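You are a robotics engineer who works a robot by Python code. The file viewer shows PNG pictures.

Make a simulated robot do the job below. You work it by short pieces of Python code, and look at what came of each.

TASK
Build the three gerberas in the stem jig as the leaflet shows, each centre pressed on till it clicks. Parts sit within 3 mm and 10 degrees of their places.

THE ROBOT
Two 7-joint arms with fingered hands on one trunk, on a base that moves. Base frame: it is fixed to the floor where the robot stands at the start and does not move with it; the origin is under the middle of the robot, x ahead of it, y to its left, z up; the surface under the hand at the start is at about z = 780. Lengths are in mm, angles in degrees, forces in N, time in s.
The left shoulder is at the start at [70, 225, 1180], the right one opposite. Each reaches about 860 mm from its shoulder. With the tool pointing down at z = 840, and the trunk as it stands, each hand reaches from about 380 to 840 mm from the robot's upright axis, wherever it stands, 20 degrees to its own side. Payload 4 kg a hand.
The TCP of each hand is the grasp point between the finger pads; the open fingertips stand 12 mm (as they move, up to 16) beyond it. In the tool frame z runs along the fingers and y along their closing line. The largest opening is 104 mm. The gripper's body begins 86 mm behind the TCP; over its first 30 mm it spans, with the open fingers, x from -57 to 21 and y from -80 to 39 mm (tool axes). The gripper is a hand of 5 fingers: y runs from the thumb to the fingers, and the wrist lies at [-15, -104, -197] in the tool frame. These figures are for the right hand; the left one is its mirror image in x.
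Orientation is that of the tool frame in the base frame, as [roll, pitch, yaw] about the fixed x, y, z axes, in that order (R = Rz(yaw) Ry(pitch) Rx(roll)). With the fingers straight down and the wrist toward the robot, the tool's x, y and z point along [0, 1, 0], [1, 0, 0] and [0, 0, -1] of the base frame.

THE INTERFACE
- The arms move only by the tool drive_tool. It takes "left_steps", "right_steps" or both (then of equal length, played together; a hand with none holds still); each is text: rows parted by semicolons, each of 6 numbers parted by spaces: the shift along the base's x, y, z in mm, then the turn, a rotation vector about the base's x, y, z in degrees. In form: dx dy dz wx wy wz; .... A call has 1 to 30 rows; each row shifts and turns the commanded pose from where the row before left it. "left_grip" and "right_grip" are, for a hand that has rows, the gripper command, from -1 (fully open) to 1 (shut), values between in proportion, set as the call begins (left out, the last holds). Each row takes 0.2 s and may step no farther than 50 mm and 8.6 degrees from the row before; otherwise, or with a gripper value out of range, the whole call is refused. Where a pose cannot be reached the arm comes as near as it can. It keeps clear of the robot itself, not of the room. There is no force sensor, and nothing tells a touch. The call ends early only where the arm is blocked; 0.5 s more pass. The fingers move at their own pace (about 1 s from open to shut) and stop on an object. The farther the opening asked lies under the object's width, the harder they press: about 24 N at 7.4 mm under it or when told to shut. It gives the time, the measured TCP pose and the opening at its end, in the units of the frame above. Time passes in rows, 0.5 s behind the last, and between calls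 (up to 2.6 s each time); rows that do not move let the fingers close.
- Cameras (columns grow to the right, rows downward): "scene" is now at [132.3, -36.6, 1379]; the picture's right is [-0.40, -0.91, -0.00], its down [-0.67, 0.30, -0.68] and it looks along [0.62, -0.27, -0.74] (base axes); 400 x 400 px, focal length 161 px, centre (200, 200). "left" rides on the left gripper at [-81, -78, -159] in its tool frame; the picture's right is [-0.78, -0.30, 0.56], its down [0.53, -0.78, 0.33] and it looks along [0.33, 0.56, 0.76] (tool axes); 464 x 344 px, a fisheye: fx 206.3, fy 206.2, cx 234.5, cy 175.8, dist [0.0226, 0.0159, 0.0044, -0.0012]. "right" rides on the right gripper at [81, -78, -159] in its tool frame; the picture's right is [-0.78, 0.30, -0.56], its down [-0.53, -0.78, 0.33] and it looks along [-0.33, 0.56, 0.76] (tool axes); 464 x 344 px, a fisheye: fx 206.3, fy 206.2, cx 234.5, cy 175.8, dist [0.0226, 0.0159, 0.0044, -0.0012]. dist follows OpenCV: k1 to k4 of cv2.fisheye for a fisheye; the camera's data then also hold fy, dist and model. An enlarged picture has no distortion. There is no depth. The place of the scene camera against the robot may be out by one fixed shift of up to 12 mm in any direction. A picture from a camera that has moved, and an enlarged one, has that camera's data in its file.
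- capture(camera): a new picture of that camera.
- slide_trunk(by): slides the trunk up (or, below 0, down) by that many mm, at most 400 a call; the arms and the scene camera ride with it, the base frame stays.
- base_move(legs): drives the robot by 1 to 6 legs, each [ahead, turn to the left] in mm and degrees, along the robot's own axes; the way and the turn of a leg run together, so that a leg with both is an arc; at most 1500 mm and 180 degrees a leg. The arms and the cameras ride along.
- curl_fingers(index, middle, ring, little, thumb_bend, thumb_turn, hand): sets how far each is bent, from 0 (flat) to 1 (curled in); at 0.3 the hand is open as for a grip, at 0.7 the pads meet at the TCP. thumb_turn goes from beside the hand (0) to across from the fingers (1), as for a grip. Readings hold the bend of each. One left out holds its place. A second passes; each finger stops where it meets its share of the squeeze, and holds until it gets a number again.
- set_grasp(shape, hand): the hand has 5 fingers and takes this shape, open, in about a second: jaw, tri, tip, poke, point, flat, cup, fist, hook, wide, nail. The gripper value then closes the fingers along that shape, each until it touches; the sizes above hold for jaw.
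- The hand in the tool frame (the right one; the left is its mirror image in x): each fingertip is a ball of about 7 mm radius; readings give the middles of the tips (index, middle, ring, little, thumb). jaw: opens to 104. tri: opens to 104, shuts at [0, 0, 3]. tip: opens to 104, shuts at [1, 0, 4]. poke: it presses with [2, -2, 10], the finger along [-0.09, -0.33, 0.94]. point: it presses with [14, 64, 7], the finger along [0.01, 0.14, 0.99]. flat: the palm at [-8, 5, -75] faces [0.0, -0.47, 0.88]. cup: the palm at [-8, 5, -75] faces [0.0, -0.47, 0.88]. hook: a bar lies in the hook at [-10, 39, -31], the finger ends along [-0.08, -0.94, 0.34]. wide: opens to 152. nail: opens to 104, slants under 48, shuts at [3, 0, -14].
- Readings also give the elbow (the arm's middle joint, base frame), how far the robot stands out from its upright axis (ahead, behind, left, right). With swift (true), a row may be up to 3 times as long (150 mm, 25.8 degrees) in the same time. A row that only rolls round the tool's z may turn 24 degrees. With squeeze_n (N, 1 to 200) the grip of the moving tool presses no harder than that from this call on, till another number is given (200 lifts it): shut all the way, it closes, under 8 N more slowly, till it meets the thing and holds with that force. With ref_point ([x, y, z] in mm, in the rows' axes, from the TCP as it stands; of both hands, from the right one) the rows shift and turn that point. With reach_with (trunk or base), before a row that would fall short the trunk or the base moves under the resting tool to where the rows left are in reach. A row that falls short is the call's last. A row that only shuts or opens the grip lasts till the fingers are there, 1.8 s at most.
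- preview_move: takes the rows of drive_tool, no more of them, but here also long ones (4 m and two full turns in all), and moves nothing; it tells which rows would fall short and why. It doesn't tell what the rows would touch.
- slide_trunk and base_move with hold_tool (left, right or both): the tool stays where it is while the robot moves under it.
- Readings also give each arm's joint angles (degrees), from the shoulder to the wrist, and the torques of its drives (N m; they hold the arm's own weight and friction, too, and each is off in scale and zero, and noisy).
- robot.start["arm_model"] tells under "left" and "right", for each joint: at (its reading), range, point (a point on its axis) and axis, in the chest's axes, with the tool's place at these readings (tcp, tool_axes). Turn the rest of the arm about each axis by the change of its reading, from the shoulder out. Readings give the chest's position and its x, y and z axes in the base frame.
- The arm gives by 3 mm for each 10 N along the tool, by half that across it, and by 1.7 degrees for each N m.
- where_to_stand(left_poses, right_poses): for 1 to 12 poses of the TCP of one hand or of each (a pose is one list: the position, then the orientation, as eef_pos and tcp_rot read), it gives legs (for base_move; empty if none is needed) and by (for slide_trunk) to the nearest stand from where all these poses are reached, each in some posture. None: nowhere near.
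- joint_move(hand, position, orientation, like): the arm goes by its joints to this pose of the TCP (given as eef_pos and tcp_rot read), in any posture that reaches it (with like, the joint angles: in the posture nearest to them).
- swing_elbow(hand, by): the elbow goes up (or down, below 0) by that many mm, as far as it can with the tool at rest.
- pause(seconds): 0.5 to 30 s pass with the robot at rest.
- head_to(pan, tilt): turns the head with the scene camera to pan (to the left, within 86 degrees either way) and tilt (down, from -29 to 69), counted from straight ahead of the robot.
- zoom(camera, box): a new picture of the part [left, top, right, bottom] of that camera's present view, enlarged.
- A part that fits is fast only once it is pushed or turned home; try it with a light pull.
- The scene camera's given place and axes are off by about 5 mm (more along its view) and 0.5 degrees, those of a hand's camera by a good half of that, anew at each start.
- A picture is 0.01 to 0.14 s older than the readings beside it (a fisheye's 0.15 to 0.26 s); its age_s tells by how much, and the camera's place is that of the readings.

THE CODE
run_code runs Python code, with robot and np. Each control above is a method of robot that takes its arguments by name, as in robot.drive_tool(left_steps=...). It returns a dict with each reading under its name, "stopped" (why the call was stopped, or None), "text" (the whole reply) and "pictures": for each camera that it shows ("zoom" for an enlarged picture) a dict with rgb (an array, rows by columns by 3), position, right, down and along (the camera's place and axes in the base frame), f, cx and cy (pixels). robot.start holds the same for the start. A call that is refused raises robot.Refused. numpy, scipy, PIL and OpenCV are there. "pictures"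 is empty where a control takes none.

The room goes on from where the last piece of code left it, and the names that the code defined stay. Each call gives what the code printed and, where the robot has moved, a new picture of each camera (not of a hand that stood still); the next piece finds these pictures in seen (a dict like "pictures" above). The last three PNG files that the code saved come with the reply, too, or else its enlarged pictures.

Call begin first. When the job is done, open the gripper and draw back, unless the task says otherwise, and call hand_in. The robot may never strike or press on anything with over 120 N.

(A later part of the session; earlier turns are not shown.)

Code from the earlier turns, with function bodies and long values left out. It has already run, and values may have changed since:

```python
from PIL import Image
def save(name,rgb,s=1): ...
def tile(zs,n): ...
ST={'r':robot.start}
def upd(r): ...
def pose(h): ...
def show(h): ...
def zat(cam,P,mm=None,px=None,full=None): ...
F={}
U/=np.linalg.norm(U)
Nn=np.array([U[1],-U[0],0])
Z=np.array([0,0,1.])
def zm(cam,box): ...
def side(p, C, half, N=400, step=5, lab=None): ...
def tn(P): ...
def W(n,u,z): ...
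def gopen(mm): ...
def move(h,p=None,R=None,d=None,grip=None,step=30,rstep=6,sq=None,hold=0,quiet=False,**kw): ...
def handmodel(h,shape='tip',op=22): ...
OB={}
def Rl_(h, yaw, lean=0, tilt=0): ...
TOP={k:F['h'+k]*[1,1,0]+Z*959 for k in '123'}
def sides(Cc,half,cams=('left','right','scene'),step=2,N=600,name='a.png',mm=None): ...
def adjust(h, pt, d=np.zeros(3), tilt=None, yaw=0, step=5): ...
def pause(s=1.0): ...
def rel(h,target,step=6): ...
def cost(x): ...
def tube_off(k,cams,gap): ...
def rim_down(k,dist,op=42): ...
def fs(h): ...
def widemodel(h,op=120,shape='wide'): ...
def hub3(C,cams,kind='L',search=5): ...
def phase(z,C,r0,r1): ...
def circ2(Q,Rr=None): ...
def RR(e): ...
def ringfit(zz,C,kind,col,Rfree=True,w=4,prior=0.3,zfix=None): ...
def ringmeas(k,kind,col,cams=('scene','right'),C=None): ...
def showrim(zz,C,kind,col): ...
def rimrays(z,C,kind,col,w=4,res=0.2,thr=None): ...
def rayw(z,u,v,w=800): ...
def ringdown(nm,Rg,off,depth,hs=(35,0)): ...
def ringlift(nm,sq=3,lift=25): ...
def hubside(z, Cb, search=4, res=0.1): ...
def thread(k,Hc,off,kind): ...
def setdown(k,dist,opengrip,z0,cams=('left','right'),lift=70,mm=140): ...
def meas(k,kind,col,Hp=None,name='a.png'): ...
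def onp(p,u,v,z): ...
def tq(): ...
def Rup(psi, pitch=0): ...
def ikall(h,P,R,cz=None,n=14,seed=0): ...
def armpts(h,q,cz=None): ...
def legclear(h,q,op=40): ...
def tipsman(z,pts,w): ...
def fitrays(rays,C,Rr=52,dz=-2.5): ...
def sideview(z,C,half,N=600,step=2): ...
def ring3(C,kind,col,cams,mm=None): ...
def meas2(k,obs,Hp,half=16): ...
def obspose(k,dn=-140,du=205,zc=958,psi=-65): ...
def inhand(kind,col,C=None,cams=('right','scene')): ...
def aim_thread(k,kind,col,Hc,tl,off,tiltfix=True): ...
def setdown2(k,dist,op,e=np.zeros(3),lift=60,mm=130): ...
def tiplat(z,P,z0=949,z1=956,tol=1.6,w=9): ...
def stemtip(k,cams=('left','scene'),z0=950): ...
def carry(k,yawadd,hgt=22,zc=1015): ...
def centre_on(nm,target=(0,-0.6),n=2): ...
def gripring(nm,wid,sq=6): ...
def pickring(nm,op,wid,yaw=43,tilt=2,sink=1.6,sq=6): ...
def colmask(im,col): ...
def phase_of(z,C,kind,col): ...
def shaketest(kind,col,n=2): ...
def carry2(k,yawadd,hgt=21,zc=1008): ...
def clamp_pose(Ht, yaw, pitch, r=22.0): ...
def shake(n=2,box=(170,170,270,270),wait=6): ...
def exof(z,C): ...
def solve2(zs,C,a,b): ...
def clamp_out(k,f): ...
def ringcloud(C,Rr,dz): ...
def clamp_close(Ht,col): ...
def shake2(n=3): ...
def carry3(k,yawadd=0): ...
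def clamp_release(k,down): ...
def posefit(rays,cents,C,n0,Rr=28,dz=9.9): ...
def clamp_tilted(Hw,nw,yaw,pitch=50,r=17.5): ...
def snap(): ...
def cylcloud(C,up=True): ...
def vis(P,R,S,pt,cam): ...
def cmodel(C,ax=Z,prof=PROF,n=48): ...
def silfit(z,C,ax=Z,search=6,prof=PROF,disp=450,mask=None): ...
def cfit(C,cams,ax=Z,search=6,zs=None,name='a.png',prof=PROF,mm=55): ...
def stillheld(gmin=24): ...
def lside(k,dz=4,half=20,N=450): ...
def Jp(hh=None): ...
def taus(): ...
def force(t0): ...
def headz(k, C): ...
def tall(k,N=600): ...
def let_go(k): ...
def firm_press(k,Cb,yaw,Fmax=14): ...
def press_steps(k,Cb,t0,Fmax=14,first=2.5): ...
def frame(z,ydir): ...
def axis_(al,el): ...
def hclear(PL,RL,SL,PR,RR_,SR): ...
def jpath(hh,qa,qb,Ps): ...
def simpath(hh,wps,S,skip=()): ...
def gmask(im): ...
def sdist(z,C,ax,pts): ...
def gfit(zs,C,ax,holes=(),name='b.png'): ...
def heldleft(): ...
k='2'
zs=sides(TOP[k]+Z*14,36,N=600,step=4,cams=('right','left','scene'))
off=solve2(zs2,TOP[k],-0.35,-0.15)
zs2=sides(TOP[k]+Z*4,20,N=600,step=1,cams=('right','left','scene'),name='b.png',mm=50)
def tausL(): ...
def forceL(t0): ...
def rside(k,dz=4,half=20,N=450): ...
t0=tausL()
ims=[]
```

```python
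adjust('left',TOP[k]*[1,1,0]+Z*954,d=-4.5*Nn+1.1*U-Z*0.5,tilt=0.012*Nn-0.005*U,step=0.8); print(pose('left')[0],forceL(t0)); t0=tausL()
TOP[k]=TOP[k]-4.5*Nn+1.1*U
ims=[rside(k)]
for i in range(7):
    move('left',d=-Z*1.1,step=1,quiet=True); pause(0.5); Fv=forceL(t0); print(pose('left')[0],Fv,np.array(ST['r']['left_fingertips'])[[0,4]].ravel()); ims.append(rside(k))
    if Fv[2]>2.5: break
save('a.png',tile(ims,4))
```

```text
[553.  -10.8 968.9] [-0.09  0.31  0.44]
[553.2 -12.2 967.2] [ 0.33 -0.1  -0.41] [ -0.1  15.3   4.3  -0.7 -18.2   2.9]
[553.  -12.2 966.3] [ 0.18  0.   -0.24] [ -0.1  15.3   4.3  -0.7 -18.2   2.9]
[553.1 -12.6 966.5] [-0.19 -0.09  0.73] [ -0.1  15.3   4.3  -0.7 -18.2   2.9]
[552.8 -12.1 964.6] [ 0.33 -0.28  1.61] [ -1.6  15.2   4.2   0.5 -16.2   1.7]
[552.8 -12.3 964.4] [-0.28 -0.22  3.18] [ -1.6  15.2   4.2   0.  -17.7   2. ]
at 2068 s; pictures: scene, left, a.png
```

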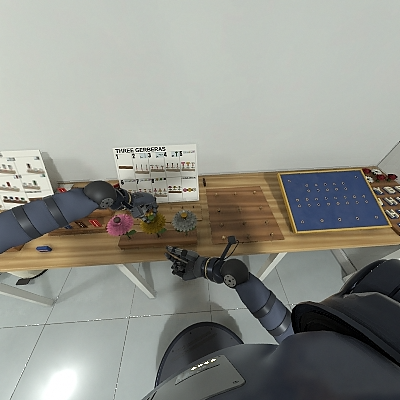

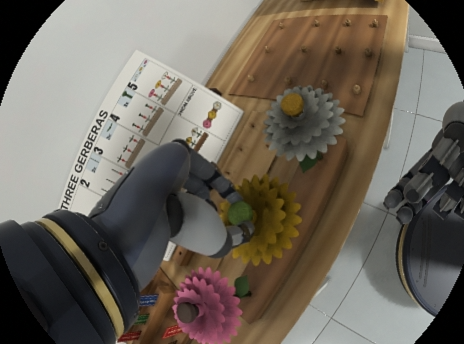

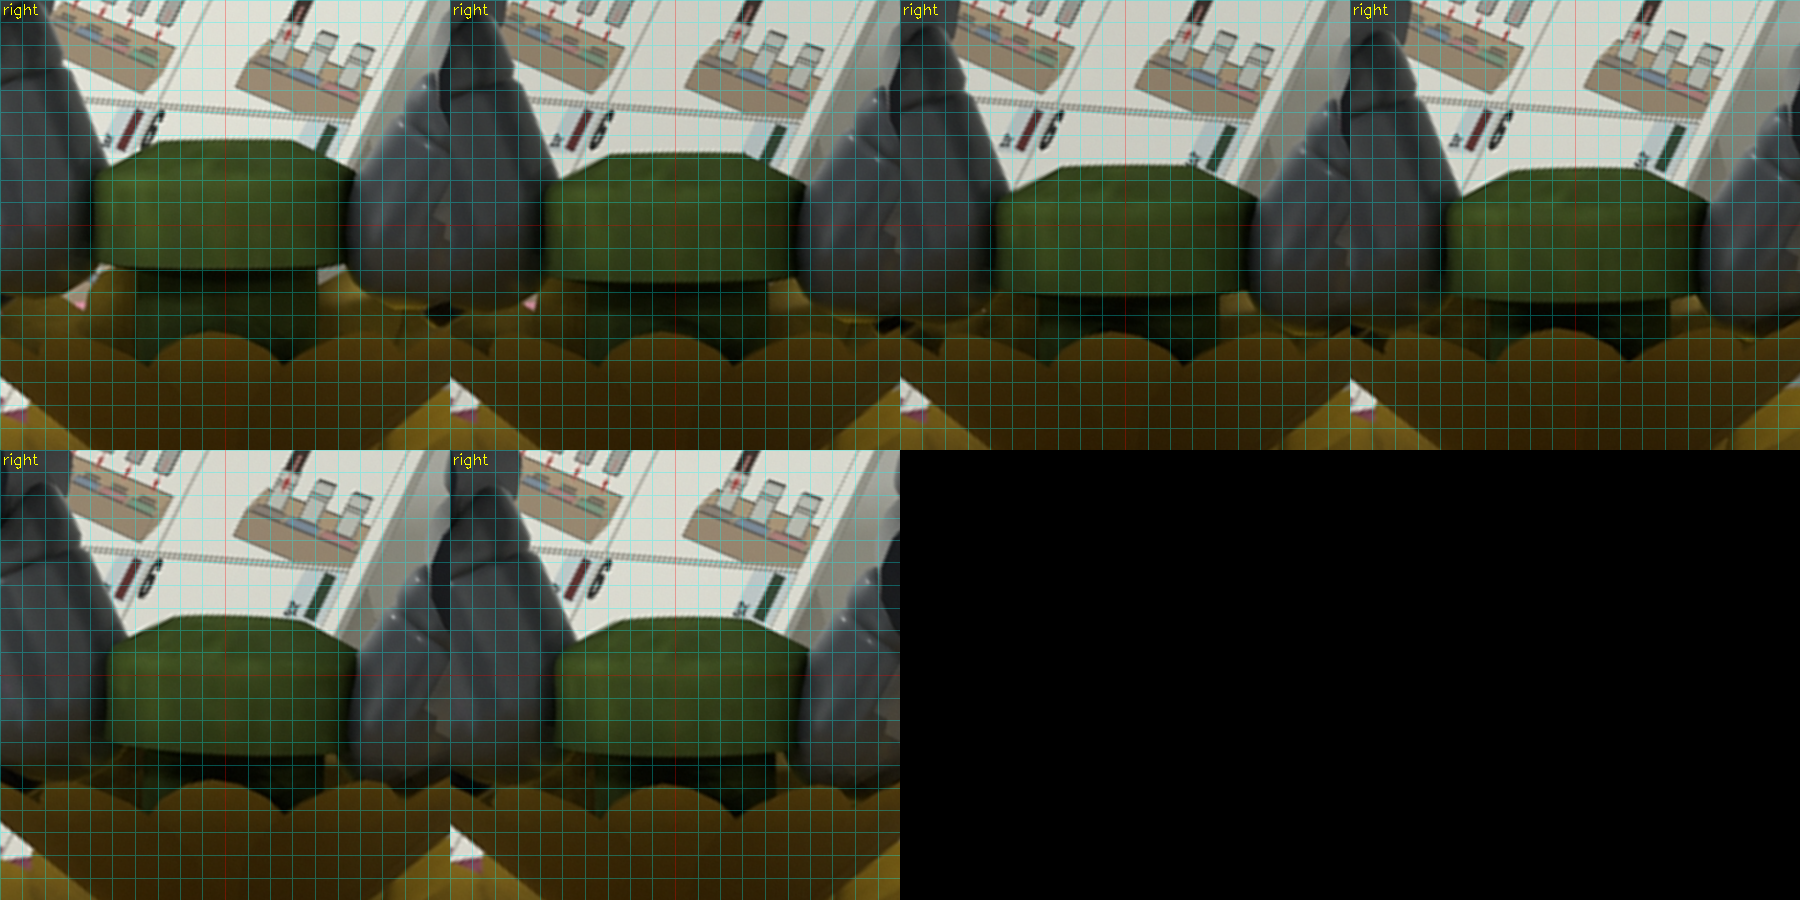

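```python
L='left'
move(L,d=Z*2.5,step=1,quiet=True)
move(L,d=Z*2,grip=gopen(26),step=0.7,hold=1,quiet=True); move(L,d=Z*4,grip=gopen(32),step=1.5,quiet=True); move(L,d=Z*35,step=8,quiet=True); pause(0.7)
im0=rside(k,N=600)
Cb2=cfit(F['h2']*[1,1,0]+Z*950,('left','right','scene'),search=6); print('from hole',tn(Cb2-F['h2']))
r=upd(robot.set_grasp(shape='tri',hand=L))
Rg=Rl_(L,-35)
move(L,Cb2*[1,1,0]+Z*1005,Rg,grip=1,sq=10,step=5,rstep=2,hold=5,quiet=True); pause(0.5); fs(L)
tp=np.array(ST['r'][L+'_fingertips'])[[0,1,4]]; c=np.r_[tp[:,0].mean(),tp[:,1].mean(),0]
Pg=Cb2*[1,1,0]+Z*984-Rg@c
rel(L,Pg+Z*6,step=4); rel(L,Pg,step=2); t0=tausL()
zs2=sides(Cb2*[1,1,0]+Z*970,20,N=600,step=1,cams=('right','left','scene'),name='b.png',mm=50); save('c.png',im0)
```

```text
left score 0.42 on plane [-1.51 -4.12] miss [-1.03 -4.03 -0.93]
right score 0.47 on plane  miss [ 2.6  -1.6  -2.45]
scene score 0.38 on plane [-0.89 -4.23] miss [ 0.07 -3.8  -1.25]
fit [ 0.66 -3.82 -2.39] [0.83 0.71 0.41]
from hole [  0.66  -3.82 127.81]
tri [0.58, 0.58, 0.95, 0.96, 0.56, 1.0] [ -7.9  21.8   4.7   8.8  22.9   4.   25.8  -7.5 -55.7  35.7  -9.  -61.9  -0.4 -25.8   3.6] 34.6
left miss [ 0.34 -0.07  1.2 ]
left miss [ 0.46 -0.99 -0.6 ]
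right ex [ 0.89 -0.46] elev 3 dist 292
left ex [ 0.15 -0.99] elev 56 dist 212
scene ex [ 0.4  -0.91] elev 49 dist 636
at 2081 s; pictures: scene, left, a.png, b.png, c.png
```

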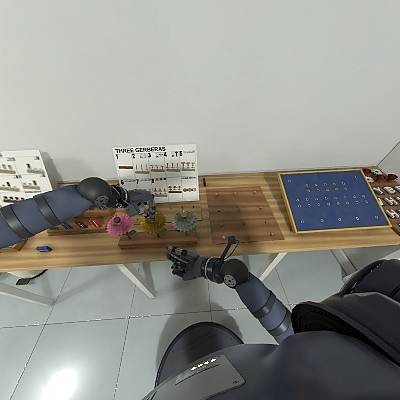

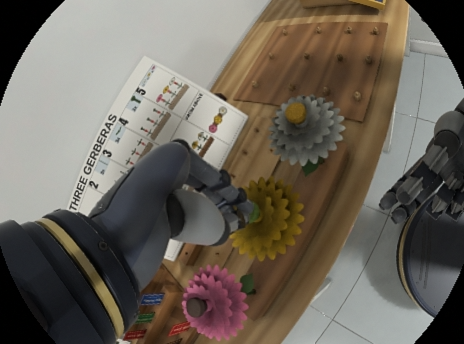

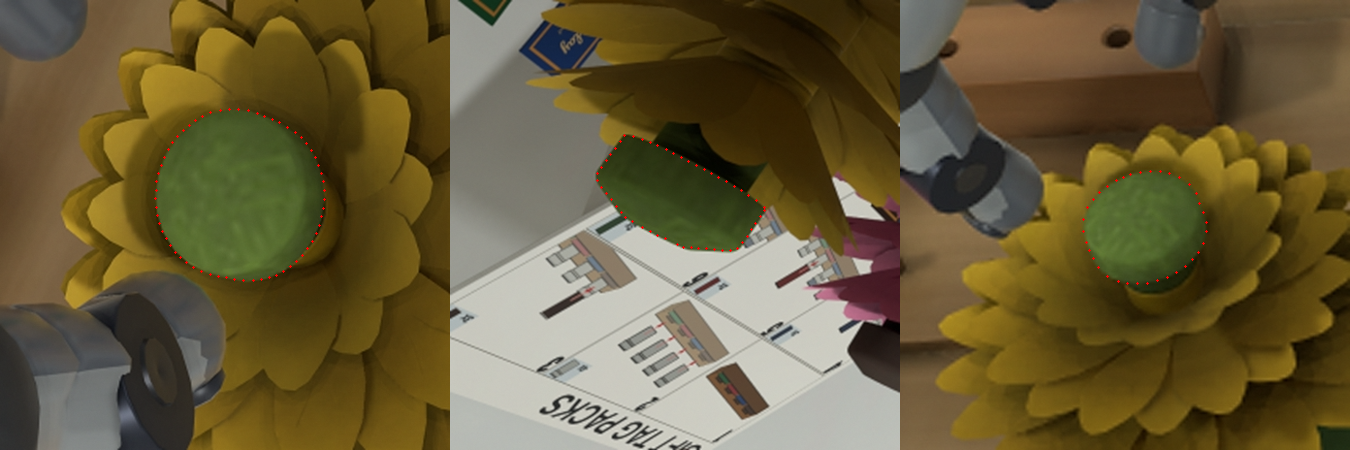

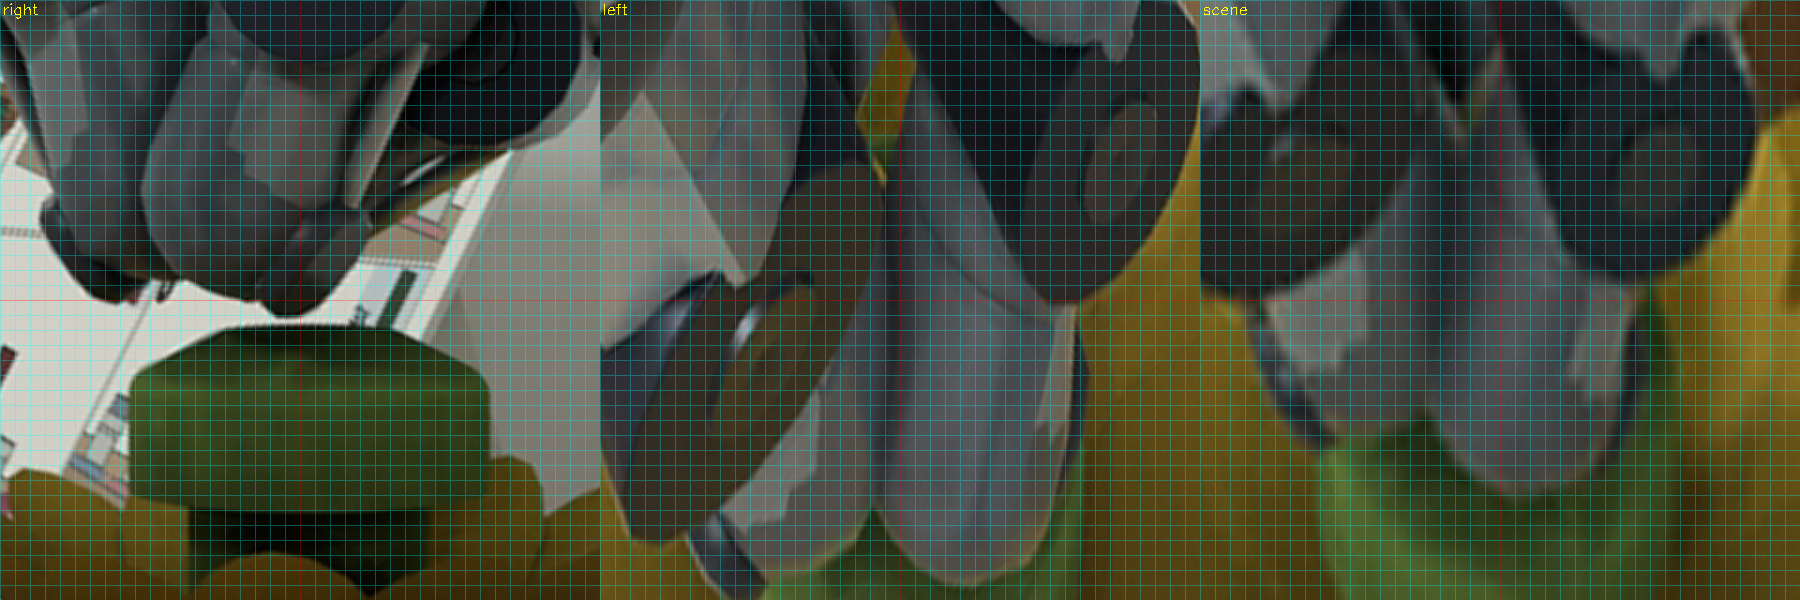

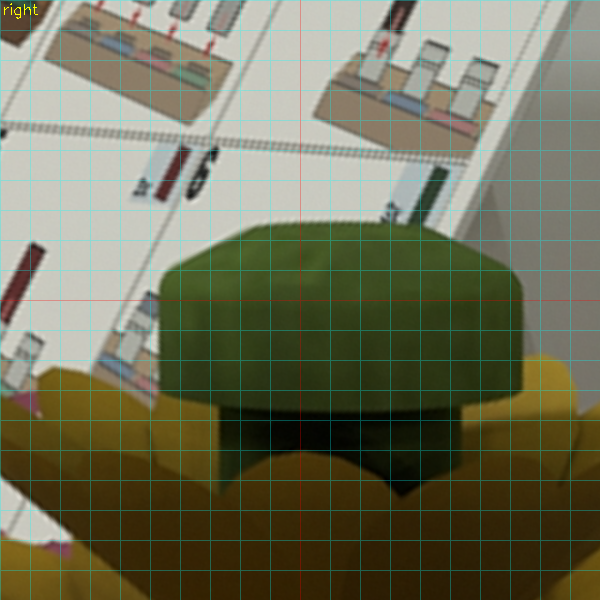

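```python
move(L,d=Z*3,step=1.5,quiet=True); pause(0.5); fs(L)
tp=np.array(ST['r'][L+'_fingertips'])[[0,1,4]]; c=np.r_[tp[:,0].mean(),tp[:,1].mean(),0]; print(c)
Pg=Cb2*[1,1,0]+Z*985-Rg@c
rel(L,Pg,step=2); t0=tausL()
zs2=sides(Cb2*[1,1,0]+Z*970,20,N=600,step=1,cams=('right','left','scene'),name='b.png',mm=50)
```

```text
tri [0.71, 0.71, 1.0, 1.0, 0.7, 1.0] [ -7.8   2.    3.8   8.8   2.6   3.5  24.5  -4.4 -65.8  37.4  -4.8 -70.7  -0.1  -4.7   1.9] 0.0
[ 0.3  -0.03  0.  ]
left miss [ 0.45  0.47 -0.3 ]
right ex [ 0.89 -0.46] elev 3 dist 292
left ex [ 0.18 -0.98] elev 58 dist 211
scene ex [ 0.4  -0.91] elev 49 dist 636
at 2084 s; pictures: scene, left, b.png
```

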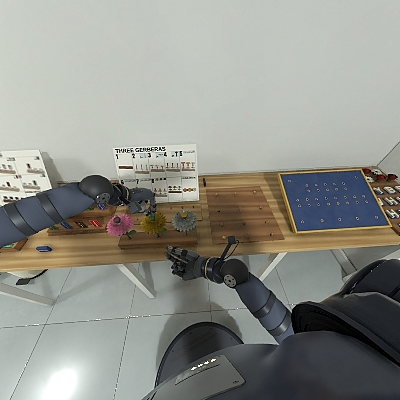

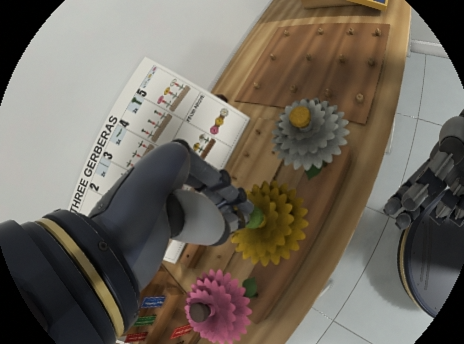

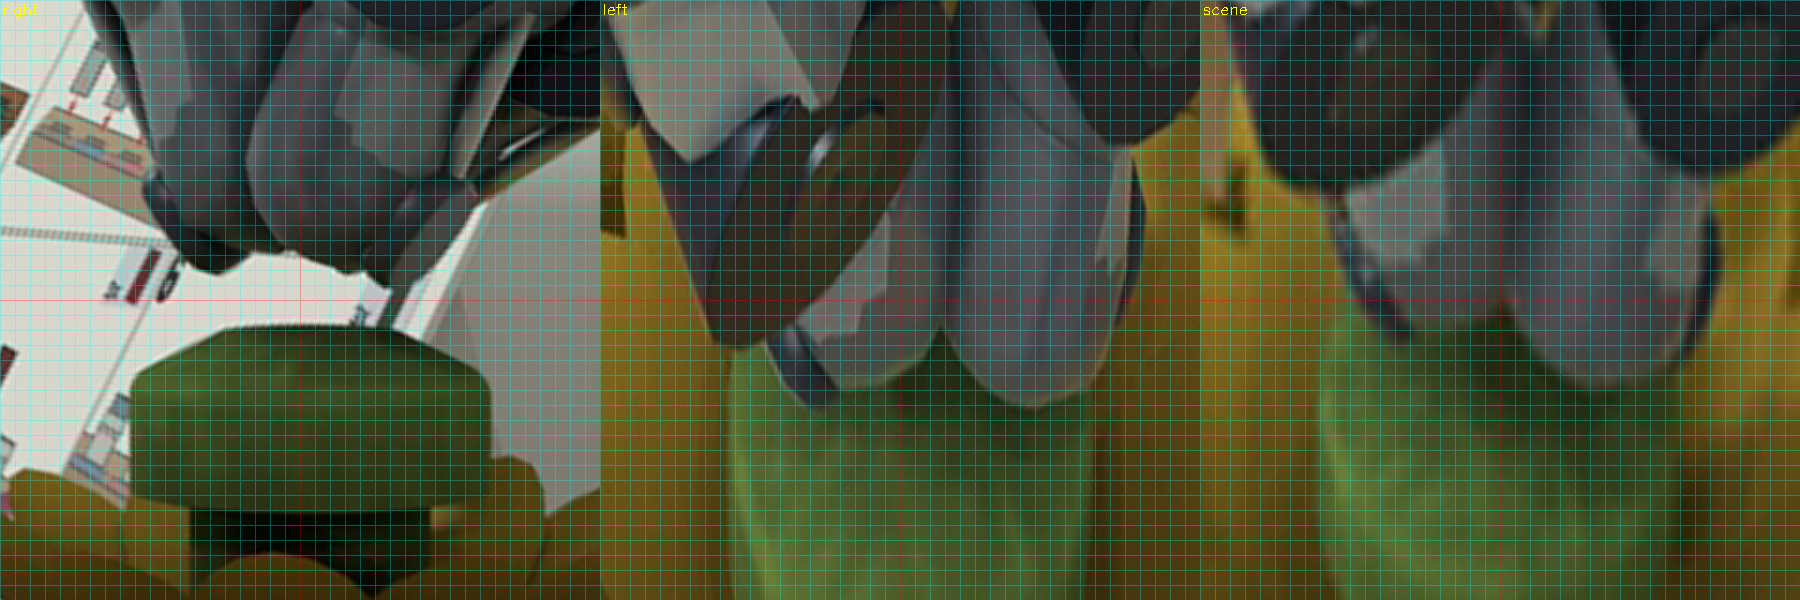

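```python
move(L,d=-Z*3,step=1,quiet=True); ims=[]; tp0=np.array(ST['r'][L+'_fingertips'])[[0,1,4]]
for i in range(12):
    move(L,d=-Z*1.4,step=1,quiet=True); pause(0.5); Fv=forceL(t0); tp=np.array(ST['r'][L+'_fingertips'])[[0,1,4]]
    print(pose(L)[0],Fv,tp.ravel()); z=zat('right',Cb2*[1,1,0]+Z*963,mm=50); ims.append(side(z,Cb2*[1,1,0]+Z*963,20,450,2)[0])
    if Fv[2]>14 or np.hypot(*Fv[:2])>2.8 or np.abs(tp.mean(0)-tp0.mean(0))[:2].max()>3: break
move(L,d=Z*(3+1.4*(i+1)),step=1.5,quiet=True); move(L,d=Z*25,step=8,quiet=True); move(L,grip=gopen(29),hold=4,quiet=True); pause(0.7)
z=zat('right',Cb2*[1,1,0]+Z*963,mm=50); ims.append(side(z,Cb2*[1,1,0]+Z*963,20,450,2)[0])
save('b.png',tile(ims[-8:],4))
Cb2=cfit(F['h2']*[1,1,0]+Z*949,('left','right','scene'),search=6); print('from hole',tn(Cb2-F['h2'])); fs(L)
```

```text
[556.2 -14.8 981.3] [0.11 0.11 0.6 ] [-7.8  2.   3.8  8.8  2.6  3.5 -0.2 -4.2  2.4]
[554.6 -14.  980.3] [-0.08  0.18  3.49] [-7.8  2.   3.8  8.8  2.6  3.5 -0.2 -4.2  2.4]
[555.  -14.2 980.2] [-0.33  0.41  5.85] [-7.8  2.   3.8  8.8  2.6  3.5 -0.2 -4.2  2.4]
[554.1 -14.4 980.5] [-0.01 -0.03  6.43] [-7.8  2.   3.8  8.8  2.6  3.5 -0.2 -4.2  2.4]
[553.8 -14.9 980.4] [-0.52  0.24 10.24] [-8.3  2.7  4.4  8.8  2.6  3.5 -0.2 -4.2  2.4]
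[554.3 -14.7 980.6] [-0.43  0.15 11.31] [-8.3  2.7  4.4  8.8  2.6  3.5 -0.2 -4.2  2.4]
[554.9 -15.  980.6] [-0.58  0.17 12.88] [-8.3  2.7  4.4  8.8  2.6  3.5 -0.2 -4.2  2.4]
[554.7 -15.2 979.7] [-0.48 -0.19 14.06] [-8.3  2.7  4.4  8.8  2.6  3.5 -0.2 -4.2  2.4]
left score 0.42 on plane [-0.41 -4.58] miss [-0.15 -4.54 -0.5 ]
right score 0.46 on plane  miss [ 2.93 -1.51  0.23]
scene score 0.38 on plane [-0.03 -4.03] miss [ 0.6  -3.76 -0.82]
fit [ 0.23 -4.53  0.17] [0.65 1.07 0.58]
from hole [  0.23  -4.53 129.37]
tri [0.59, 0.59, 0.95, 0.96, 0.6, 1.0] [ -9.1  22.3   3.4   7.8  22.    4.3  24.7  -7.  -56.5  35.5  -9.  -62.1   0.5 -22.4   3.4] 28.8
at 2100 s; pictures: scene, left, b.png, a.png
```

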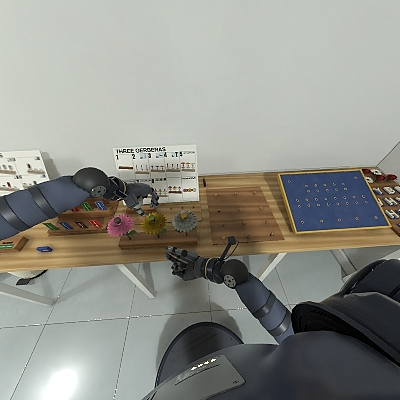

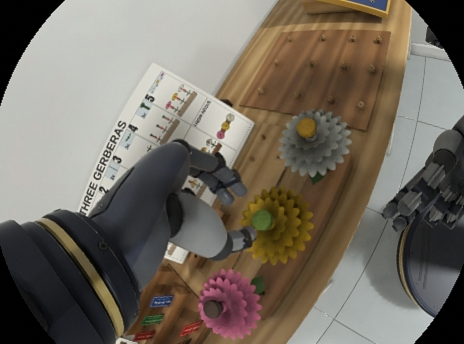

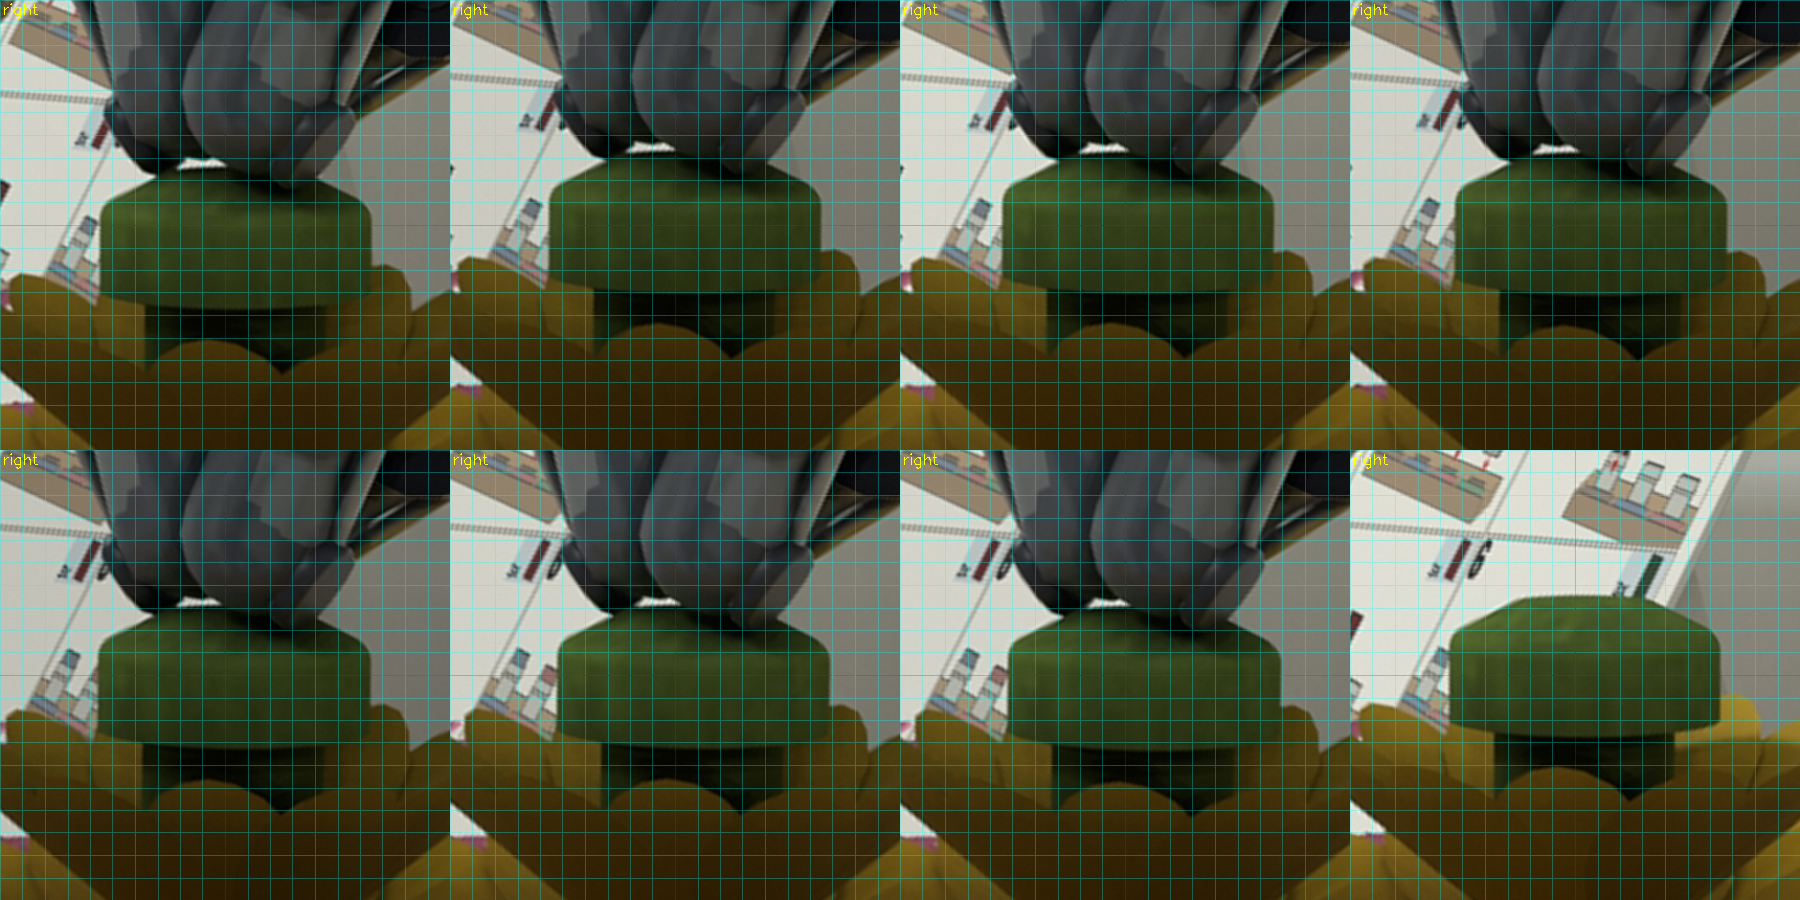

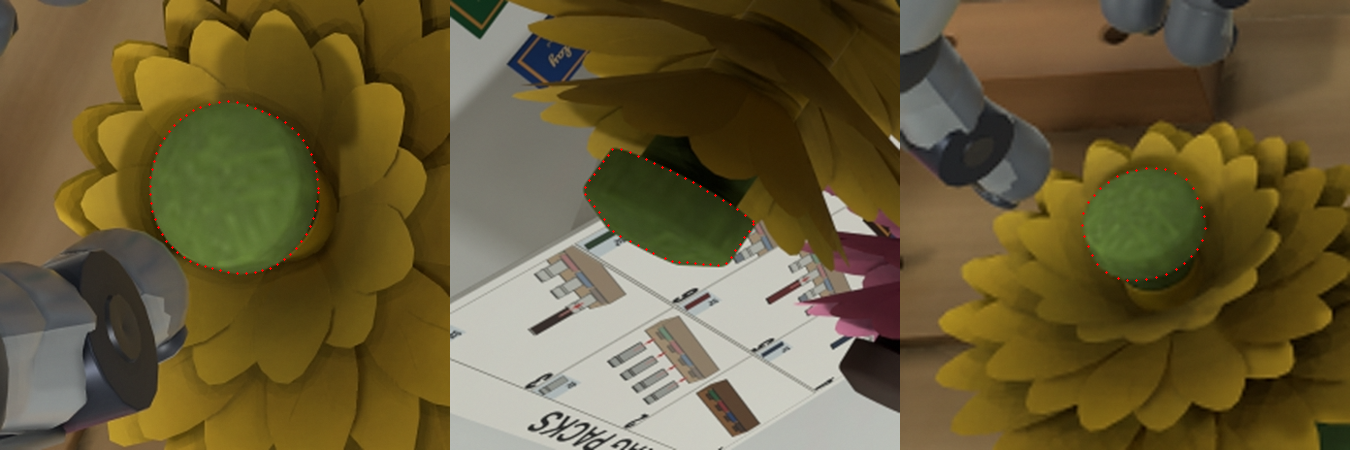

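```python
def tallR(k,N=900):
    C1=F['h'+k]*[1,1,0]; z=zat('right',C1+Z*900,mm=190); return side(z,C1+Z*900,85,N,5)[0]
Pg=Cb2*[1,1,0]+Z*970-Rg@[-0.3,0.2,0]
rel(L,Pg+Z*14,step=5); rel(L,Pg+Z*5,step=2); rel(L,Pg,step=1.5)
move(L,grip=1,sq=3,hold=6,quiet=True); pause(0.6); fs(L); T0=tallR('2')
move(L,d=-0.5*Nn+3.8*U,step=0.8,quiet=True); move(L,d=Z*4,step=1,quiet=True); pause(1.5); fs(L); print(pose(L)[0]); T1=tallR('2')
save('b.png',tile([T0,T1],2))
zs2=sides(F['h2']*[1,1,0]+Z*958,30,N=600,step=2,cams=('right','left','scene'),name='a.png')
```

```text
left miss [-0.42  0.78 -0.2 ]
left miss [-0.15  0.34  0.  ]
left miss [-0.81  0.1  -1.3 ]
tri [0.63, 0.63, 0.98, 0.99, 0.64, 1.0] [ -8.6  16.4   3.9   9.5  15.8   4.   25.   -6.4 -60.1  36.1  -8.4 -66.2   0.3 -15.8   2.7] 15.6
tri [0.63, 0.63, 0.99, 1.0, 0.65, 1.0] [ -8.6  16.4   3.9   9.5  15.8   4.   25.1  -6.  -61.   36.6  -7.2 -66.7   0.6 -16.5   3.5] 15.3
[554.5 -11.6 974.2]
right ex [ 0.89 -0.45] elev 6 dist 296
left ex [ 0.2  -0.98] elev 57 dist 212
scene ex [ 0.41 -0.91] elev 50 dist 645
at 2112 s; pictures: scene, left, b.png, a.png
```

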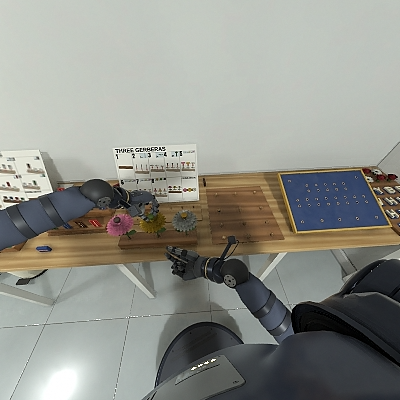

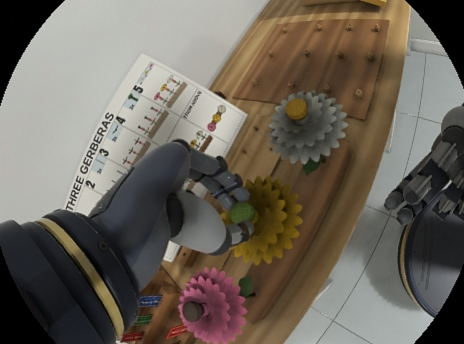

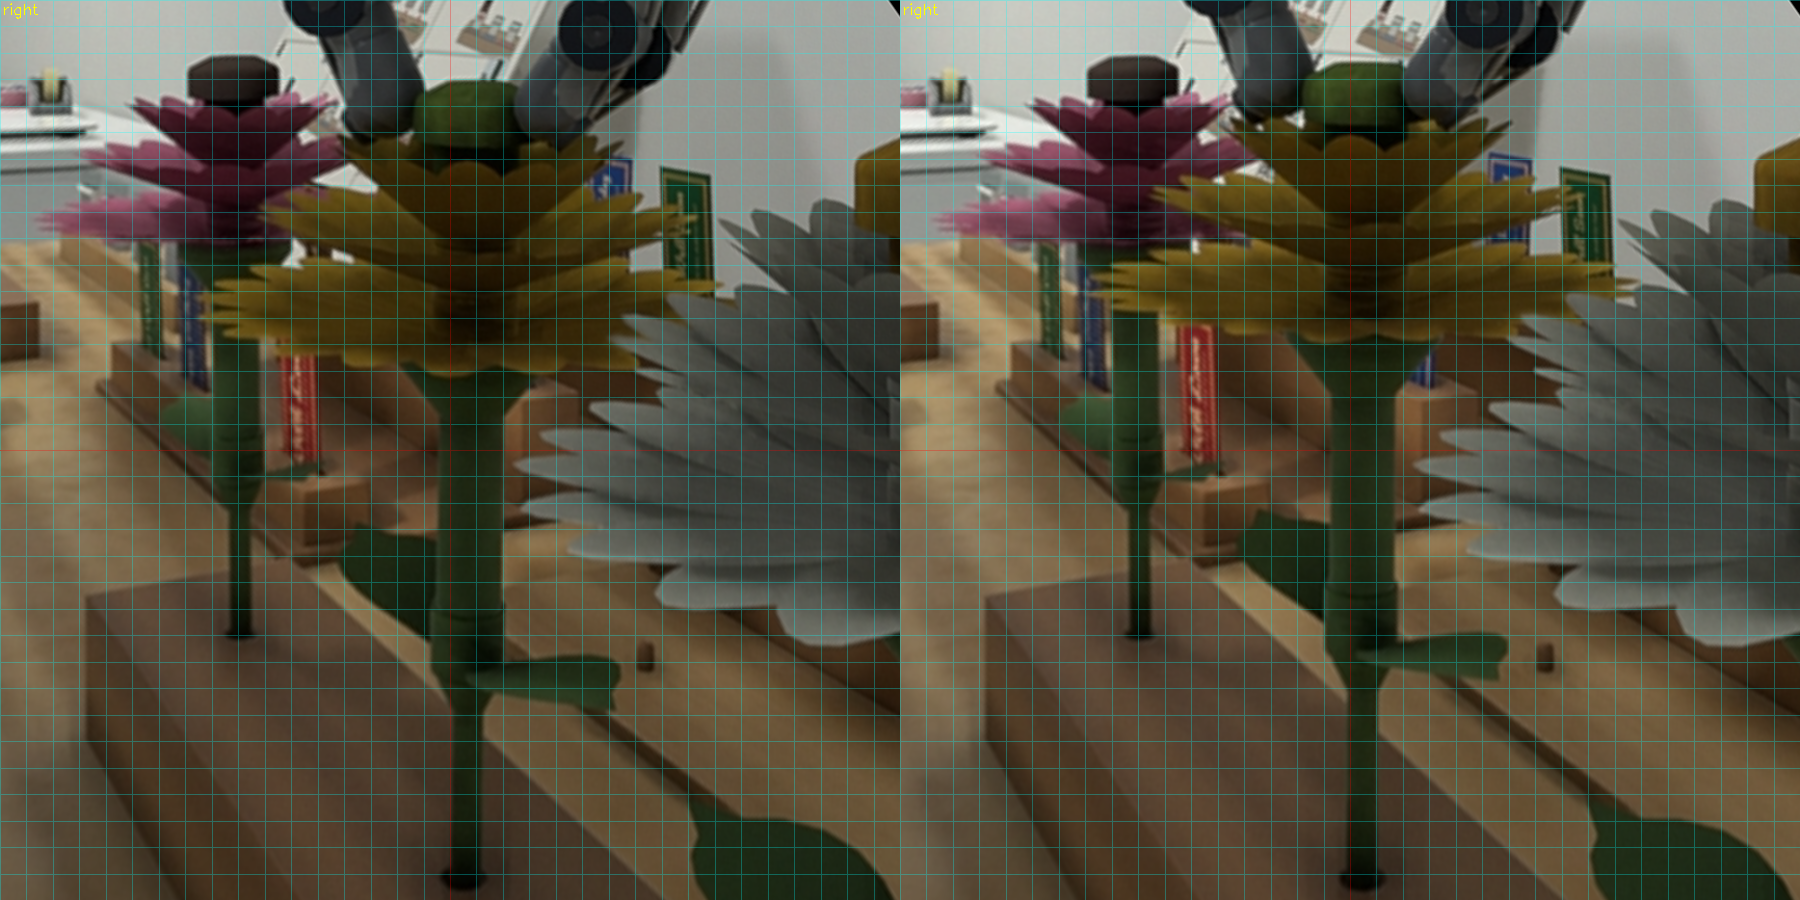

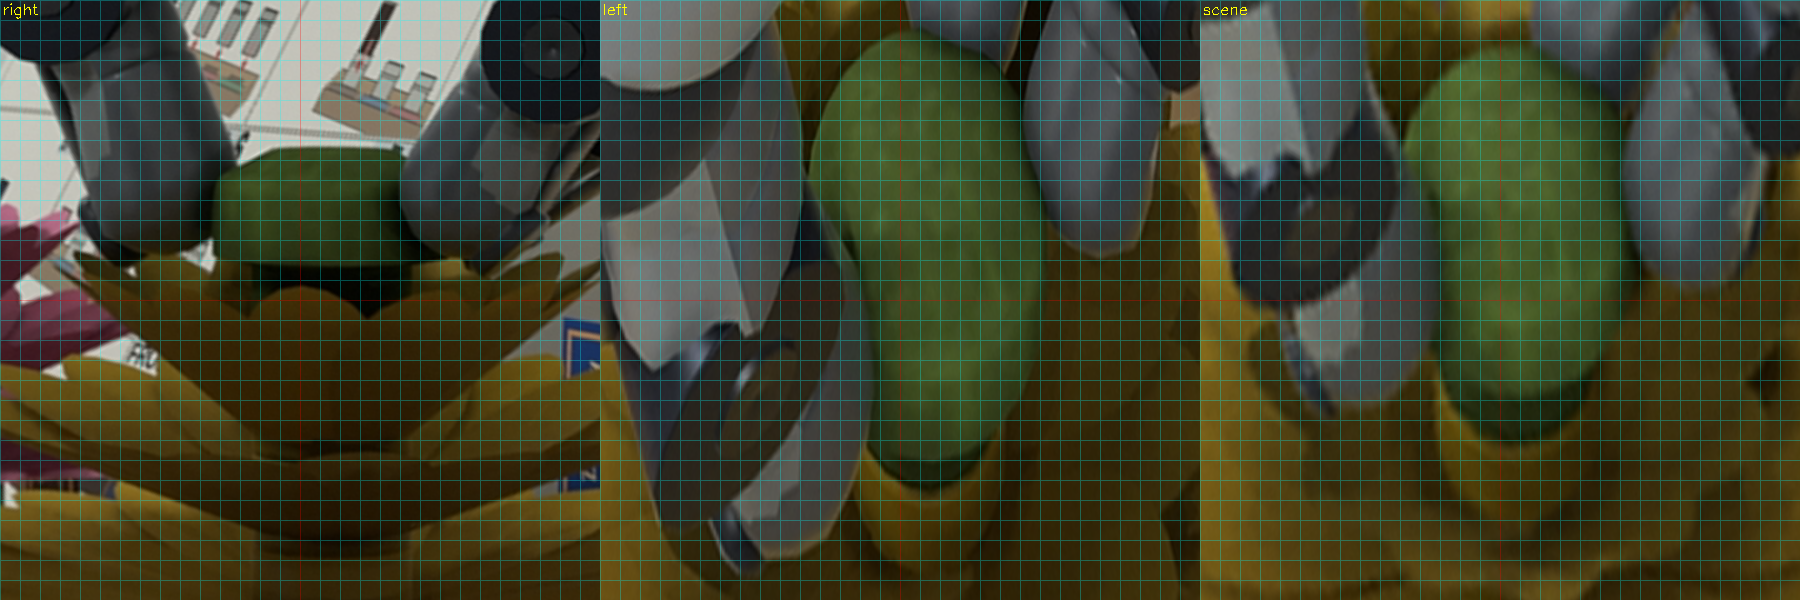

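```python
def lean_view(k,cams=('right','scene','left'),ztop=962,name='a.png'):
    ims=[]
    for zc in (ztop,822):
        for c in cams:
            C1=F['h'+k]*[1,1,0]+Z*zc; z=zat(c,C1,mm=45); ims.append(side(z,C1,15,450,1)[0] if z else np.zeros((450,450,3),np.uint8))
    save(name,tile(ims,len(cams)))
lean_view('2',ztop=964)
```

```text
at 2112 s; pictures: a.png
```

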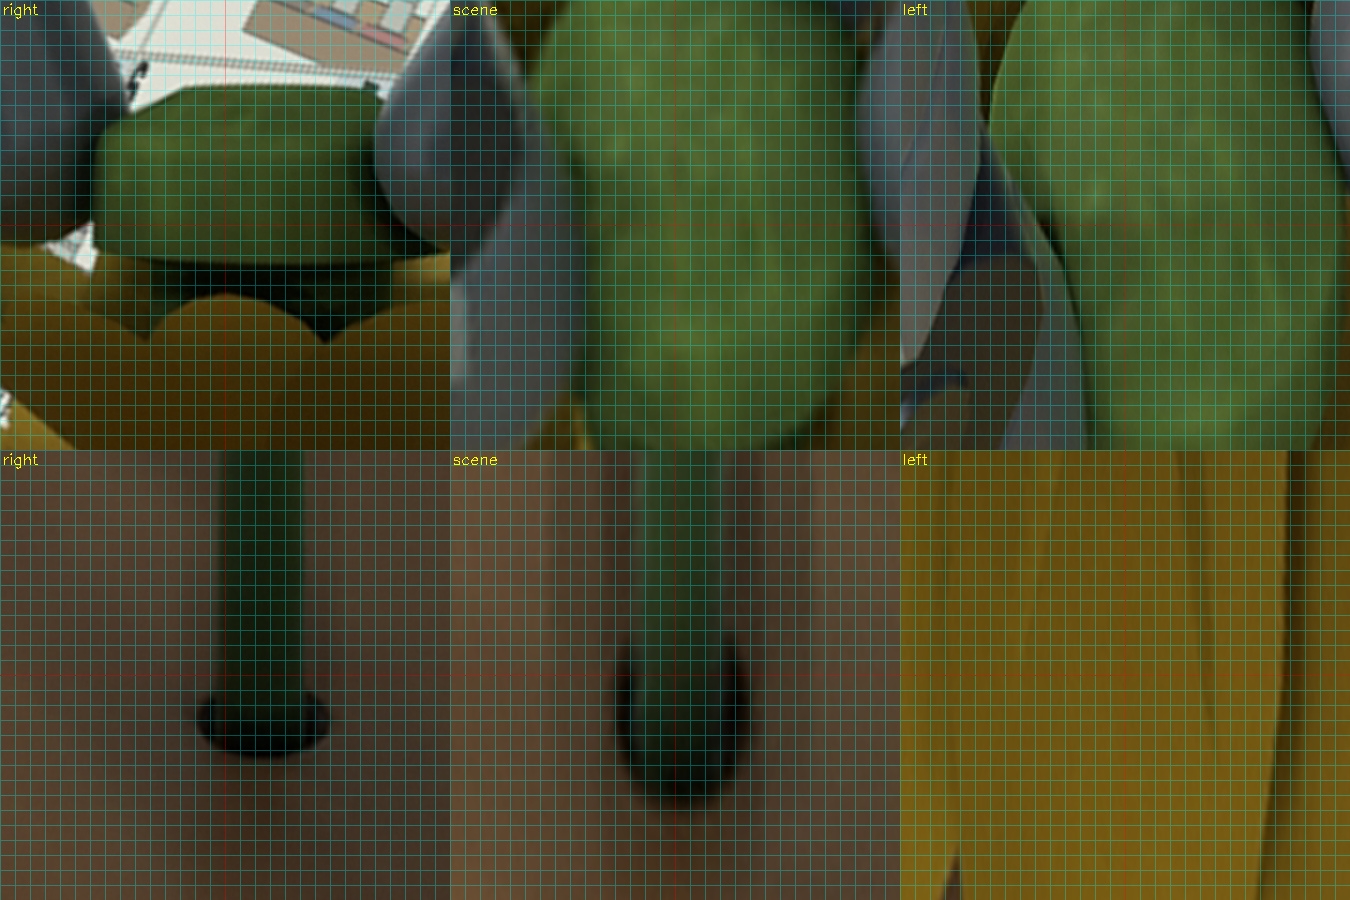

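```python
move(L,d=1.8*U+0.1*Nn,step=0.6,quiet=True); pause(0.4); t0=tausL()
for d in (2.5,1,1,0.7):
    move(L,d=-Z*d,step=1,quiet=True); pause(0.4); Fv=forceL(t0); print(pose(L)[0],Fv)
    if Fv[2]>1: break
move(L,grip=gopen(25),hold=2,quiet=True); move(L,d=Z*3,step=1,quiet=True); move(L,d=Z*3,grip=gopen(30),step=1.5,quiet=True); move(L,d=Z*45,step=8,quiet=True); pause(1.5)
Cb2=cfit(F['h2']*[1,1,0]+Z*949.5,('left','right','scene'),search=6,name='b.png'); print('from hole',tn(Cb2-F['h2']))
lean_view('2',ztop=961,cams=('right','scene'))
```

```text
[554.6 -10.1 971.2] [ 0.37 -0.15 -0.6 ]
[554.8  -8.9 969.4] [ 0.28 -0.11  0.22]
[555.6  -9.2 970.2] [ 0.91 -0.31  1.08]
left score 0.41 on plane [-0.98 -0.51] miss [-0.77 -0.47 -0.43]
right score 0.49 on plane  miss [ 1.75 -0.89  0.19]
scene score 0.38 on plane [ 0.21 -0.37] miss [ 0.19 -0.38  0.02]
fit [ 0.45 -0.65 -0.24] [1.19 1.35 0.36]
from hole [  0.45  -0.65 129.46]
at 2123 s; pictures: scene, left, b.png, a.png
```

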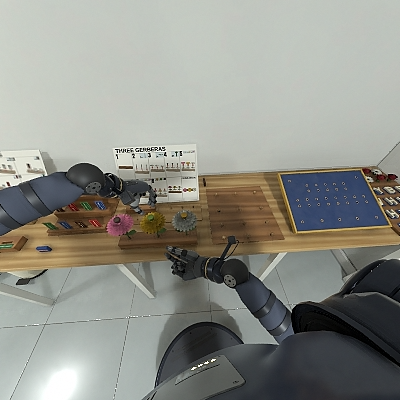

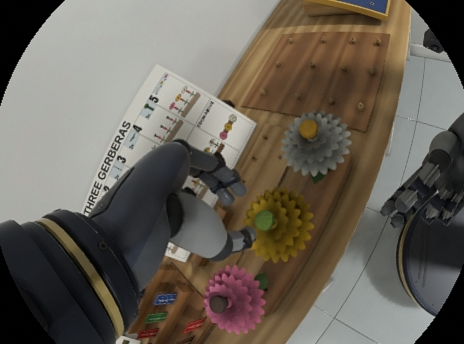

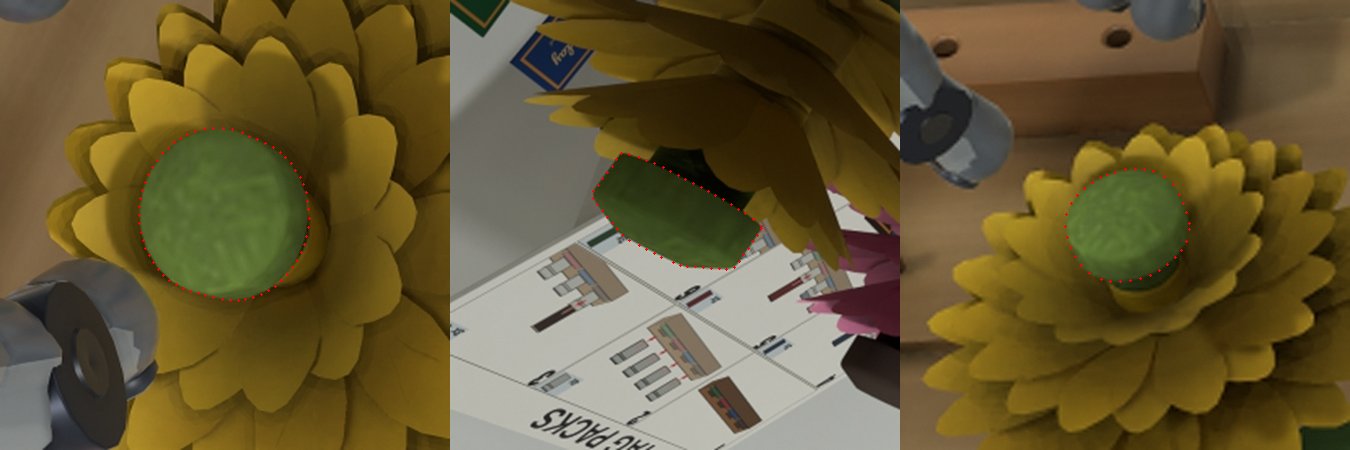

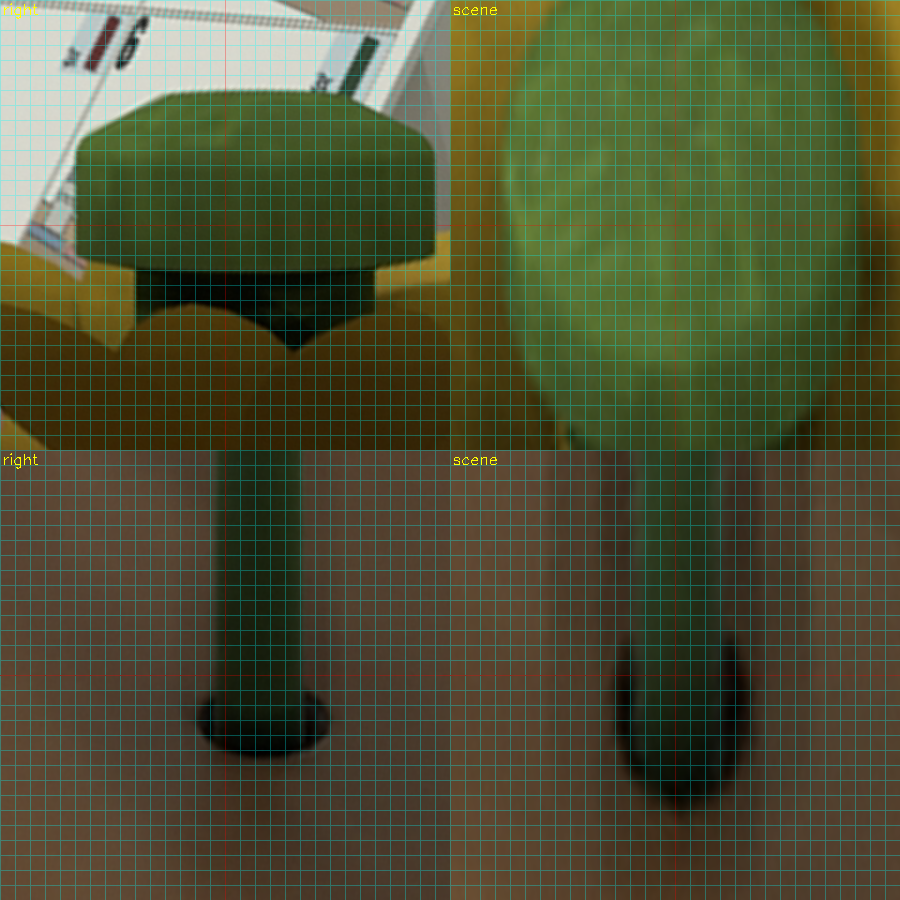

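```python
OB['C2']=cylcloud(Cb2); OB.pop('Cg',None)
wl=[(W(520,200,1070),Rl_(L,-30,0,10)),(W(430,420,1060),Rl_(L,-40,0,35))]
simpath(L,wl,handmodel(L,'tri',30))
for p1,R1 in wl: move(L,p1,R1,step=22,rstep=4)
pause(0.8)
z1=zm('scene',[100,195,205,265]); z2=zm('scene',[112,143,200,207])
save('a.png',np.array(Image.fromarray(z1['rgb']).resize((1200,int(1200*z1['rgb'].shape[0]/z1['rgb'].shape[1])),Image.LANCZOS)))
save('b.png',np.array(Image.fromarray(z2['rgb']).resize((1200,int(1200*z2['rgb'].shape[0]/z2['rgb'].shape[1])),Image.LANCZOS)))
zs=[zat('scene',F['h'+k]*[1,1,0]+Z*875,mm=130) for k in '123']
save('c.png',tile([np.array(Image.fromarray(z['rgb']).resize((600,600),Image.LANCZOS)) for z in zs],3))
```

```text
[ 520.  200. 1070.] [ 73.  34. -70. 104.  64. -58.  19.] 0.0 40 rot 11 [('C2', 51.8), ('S2', 59.3), ('stem2', 62.9)]
[ 430.  420. 1060.] [ 22.  44.  -4.  98. 102. -66. -51.] 0.0 46 rot 27 [('C1', 91.3), ('S1', 94.4), ('C2', 98.5)]
left t 2124.2 pos [ 555.9    9.8 1068.4] err [-1.17  1.04 -1.6 ] rerr [-0.04  0.36  0.04] open 29.3 q [ 90.  36. -92. 104.  71. -44.  26.]
left t 2126.8 pos [ 548.3  247.2 1059.3] err [-0.   0.9 -0.7] rerr [ 0.21  0.24 -0.06] open 29.3 q [ 55.  72. -63.  98. 146. -38. -74.]
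at 2128 s; pictures: scene, left, a.png, b.png, c.png
```

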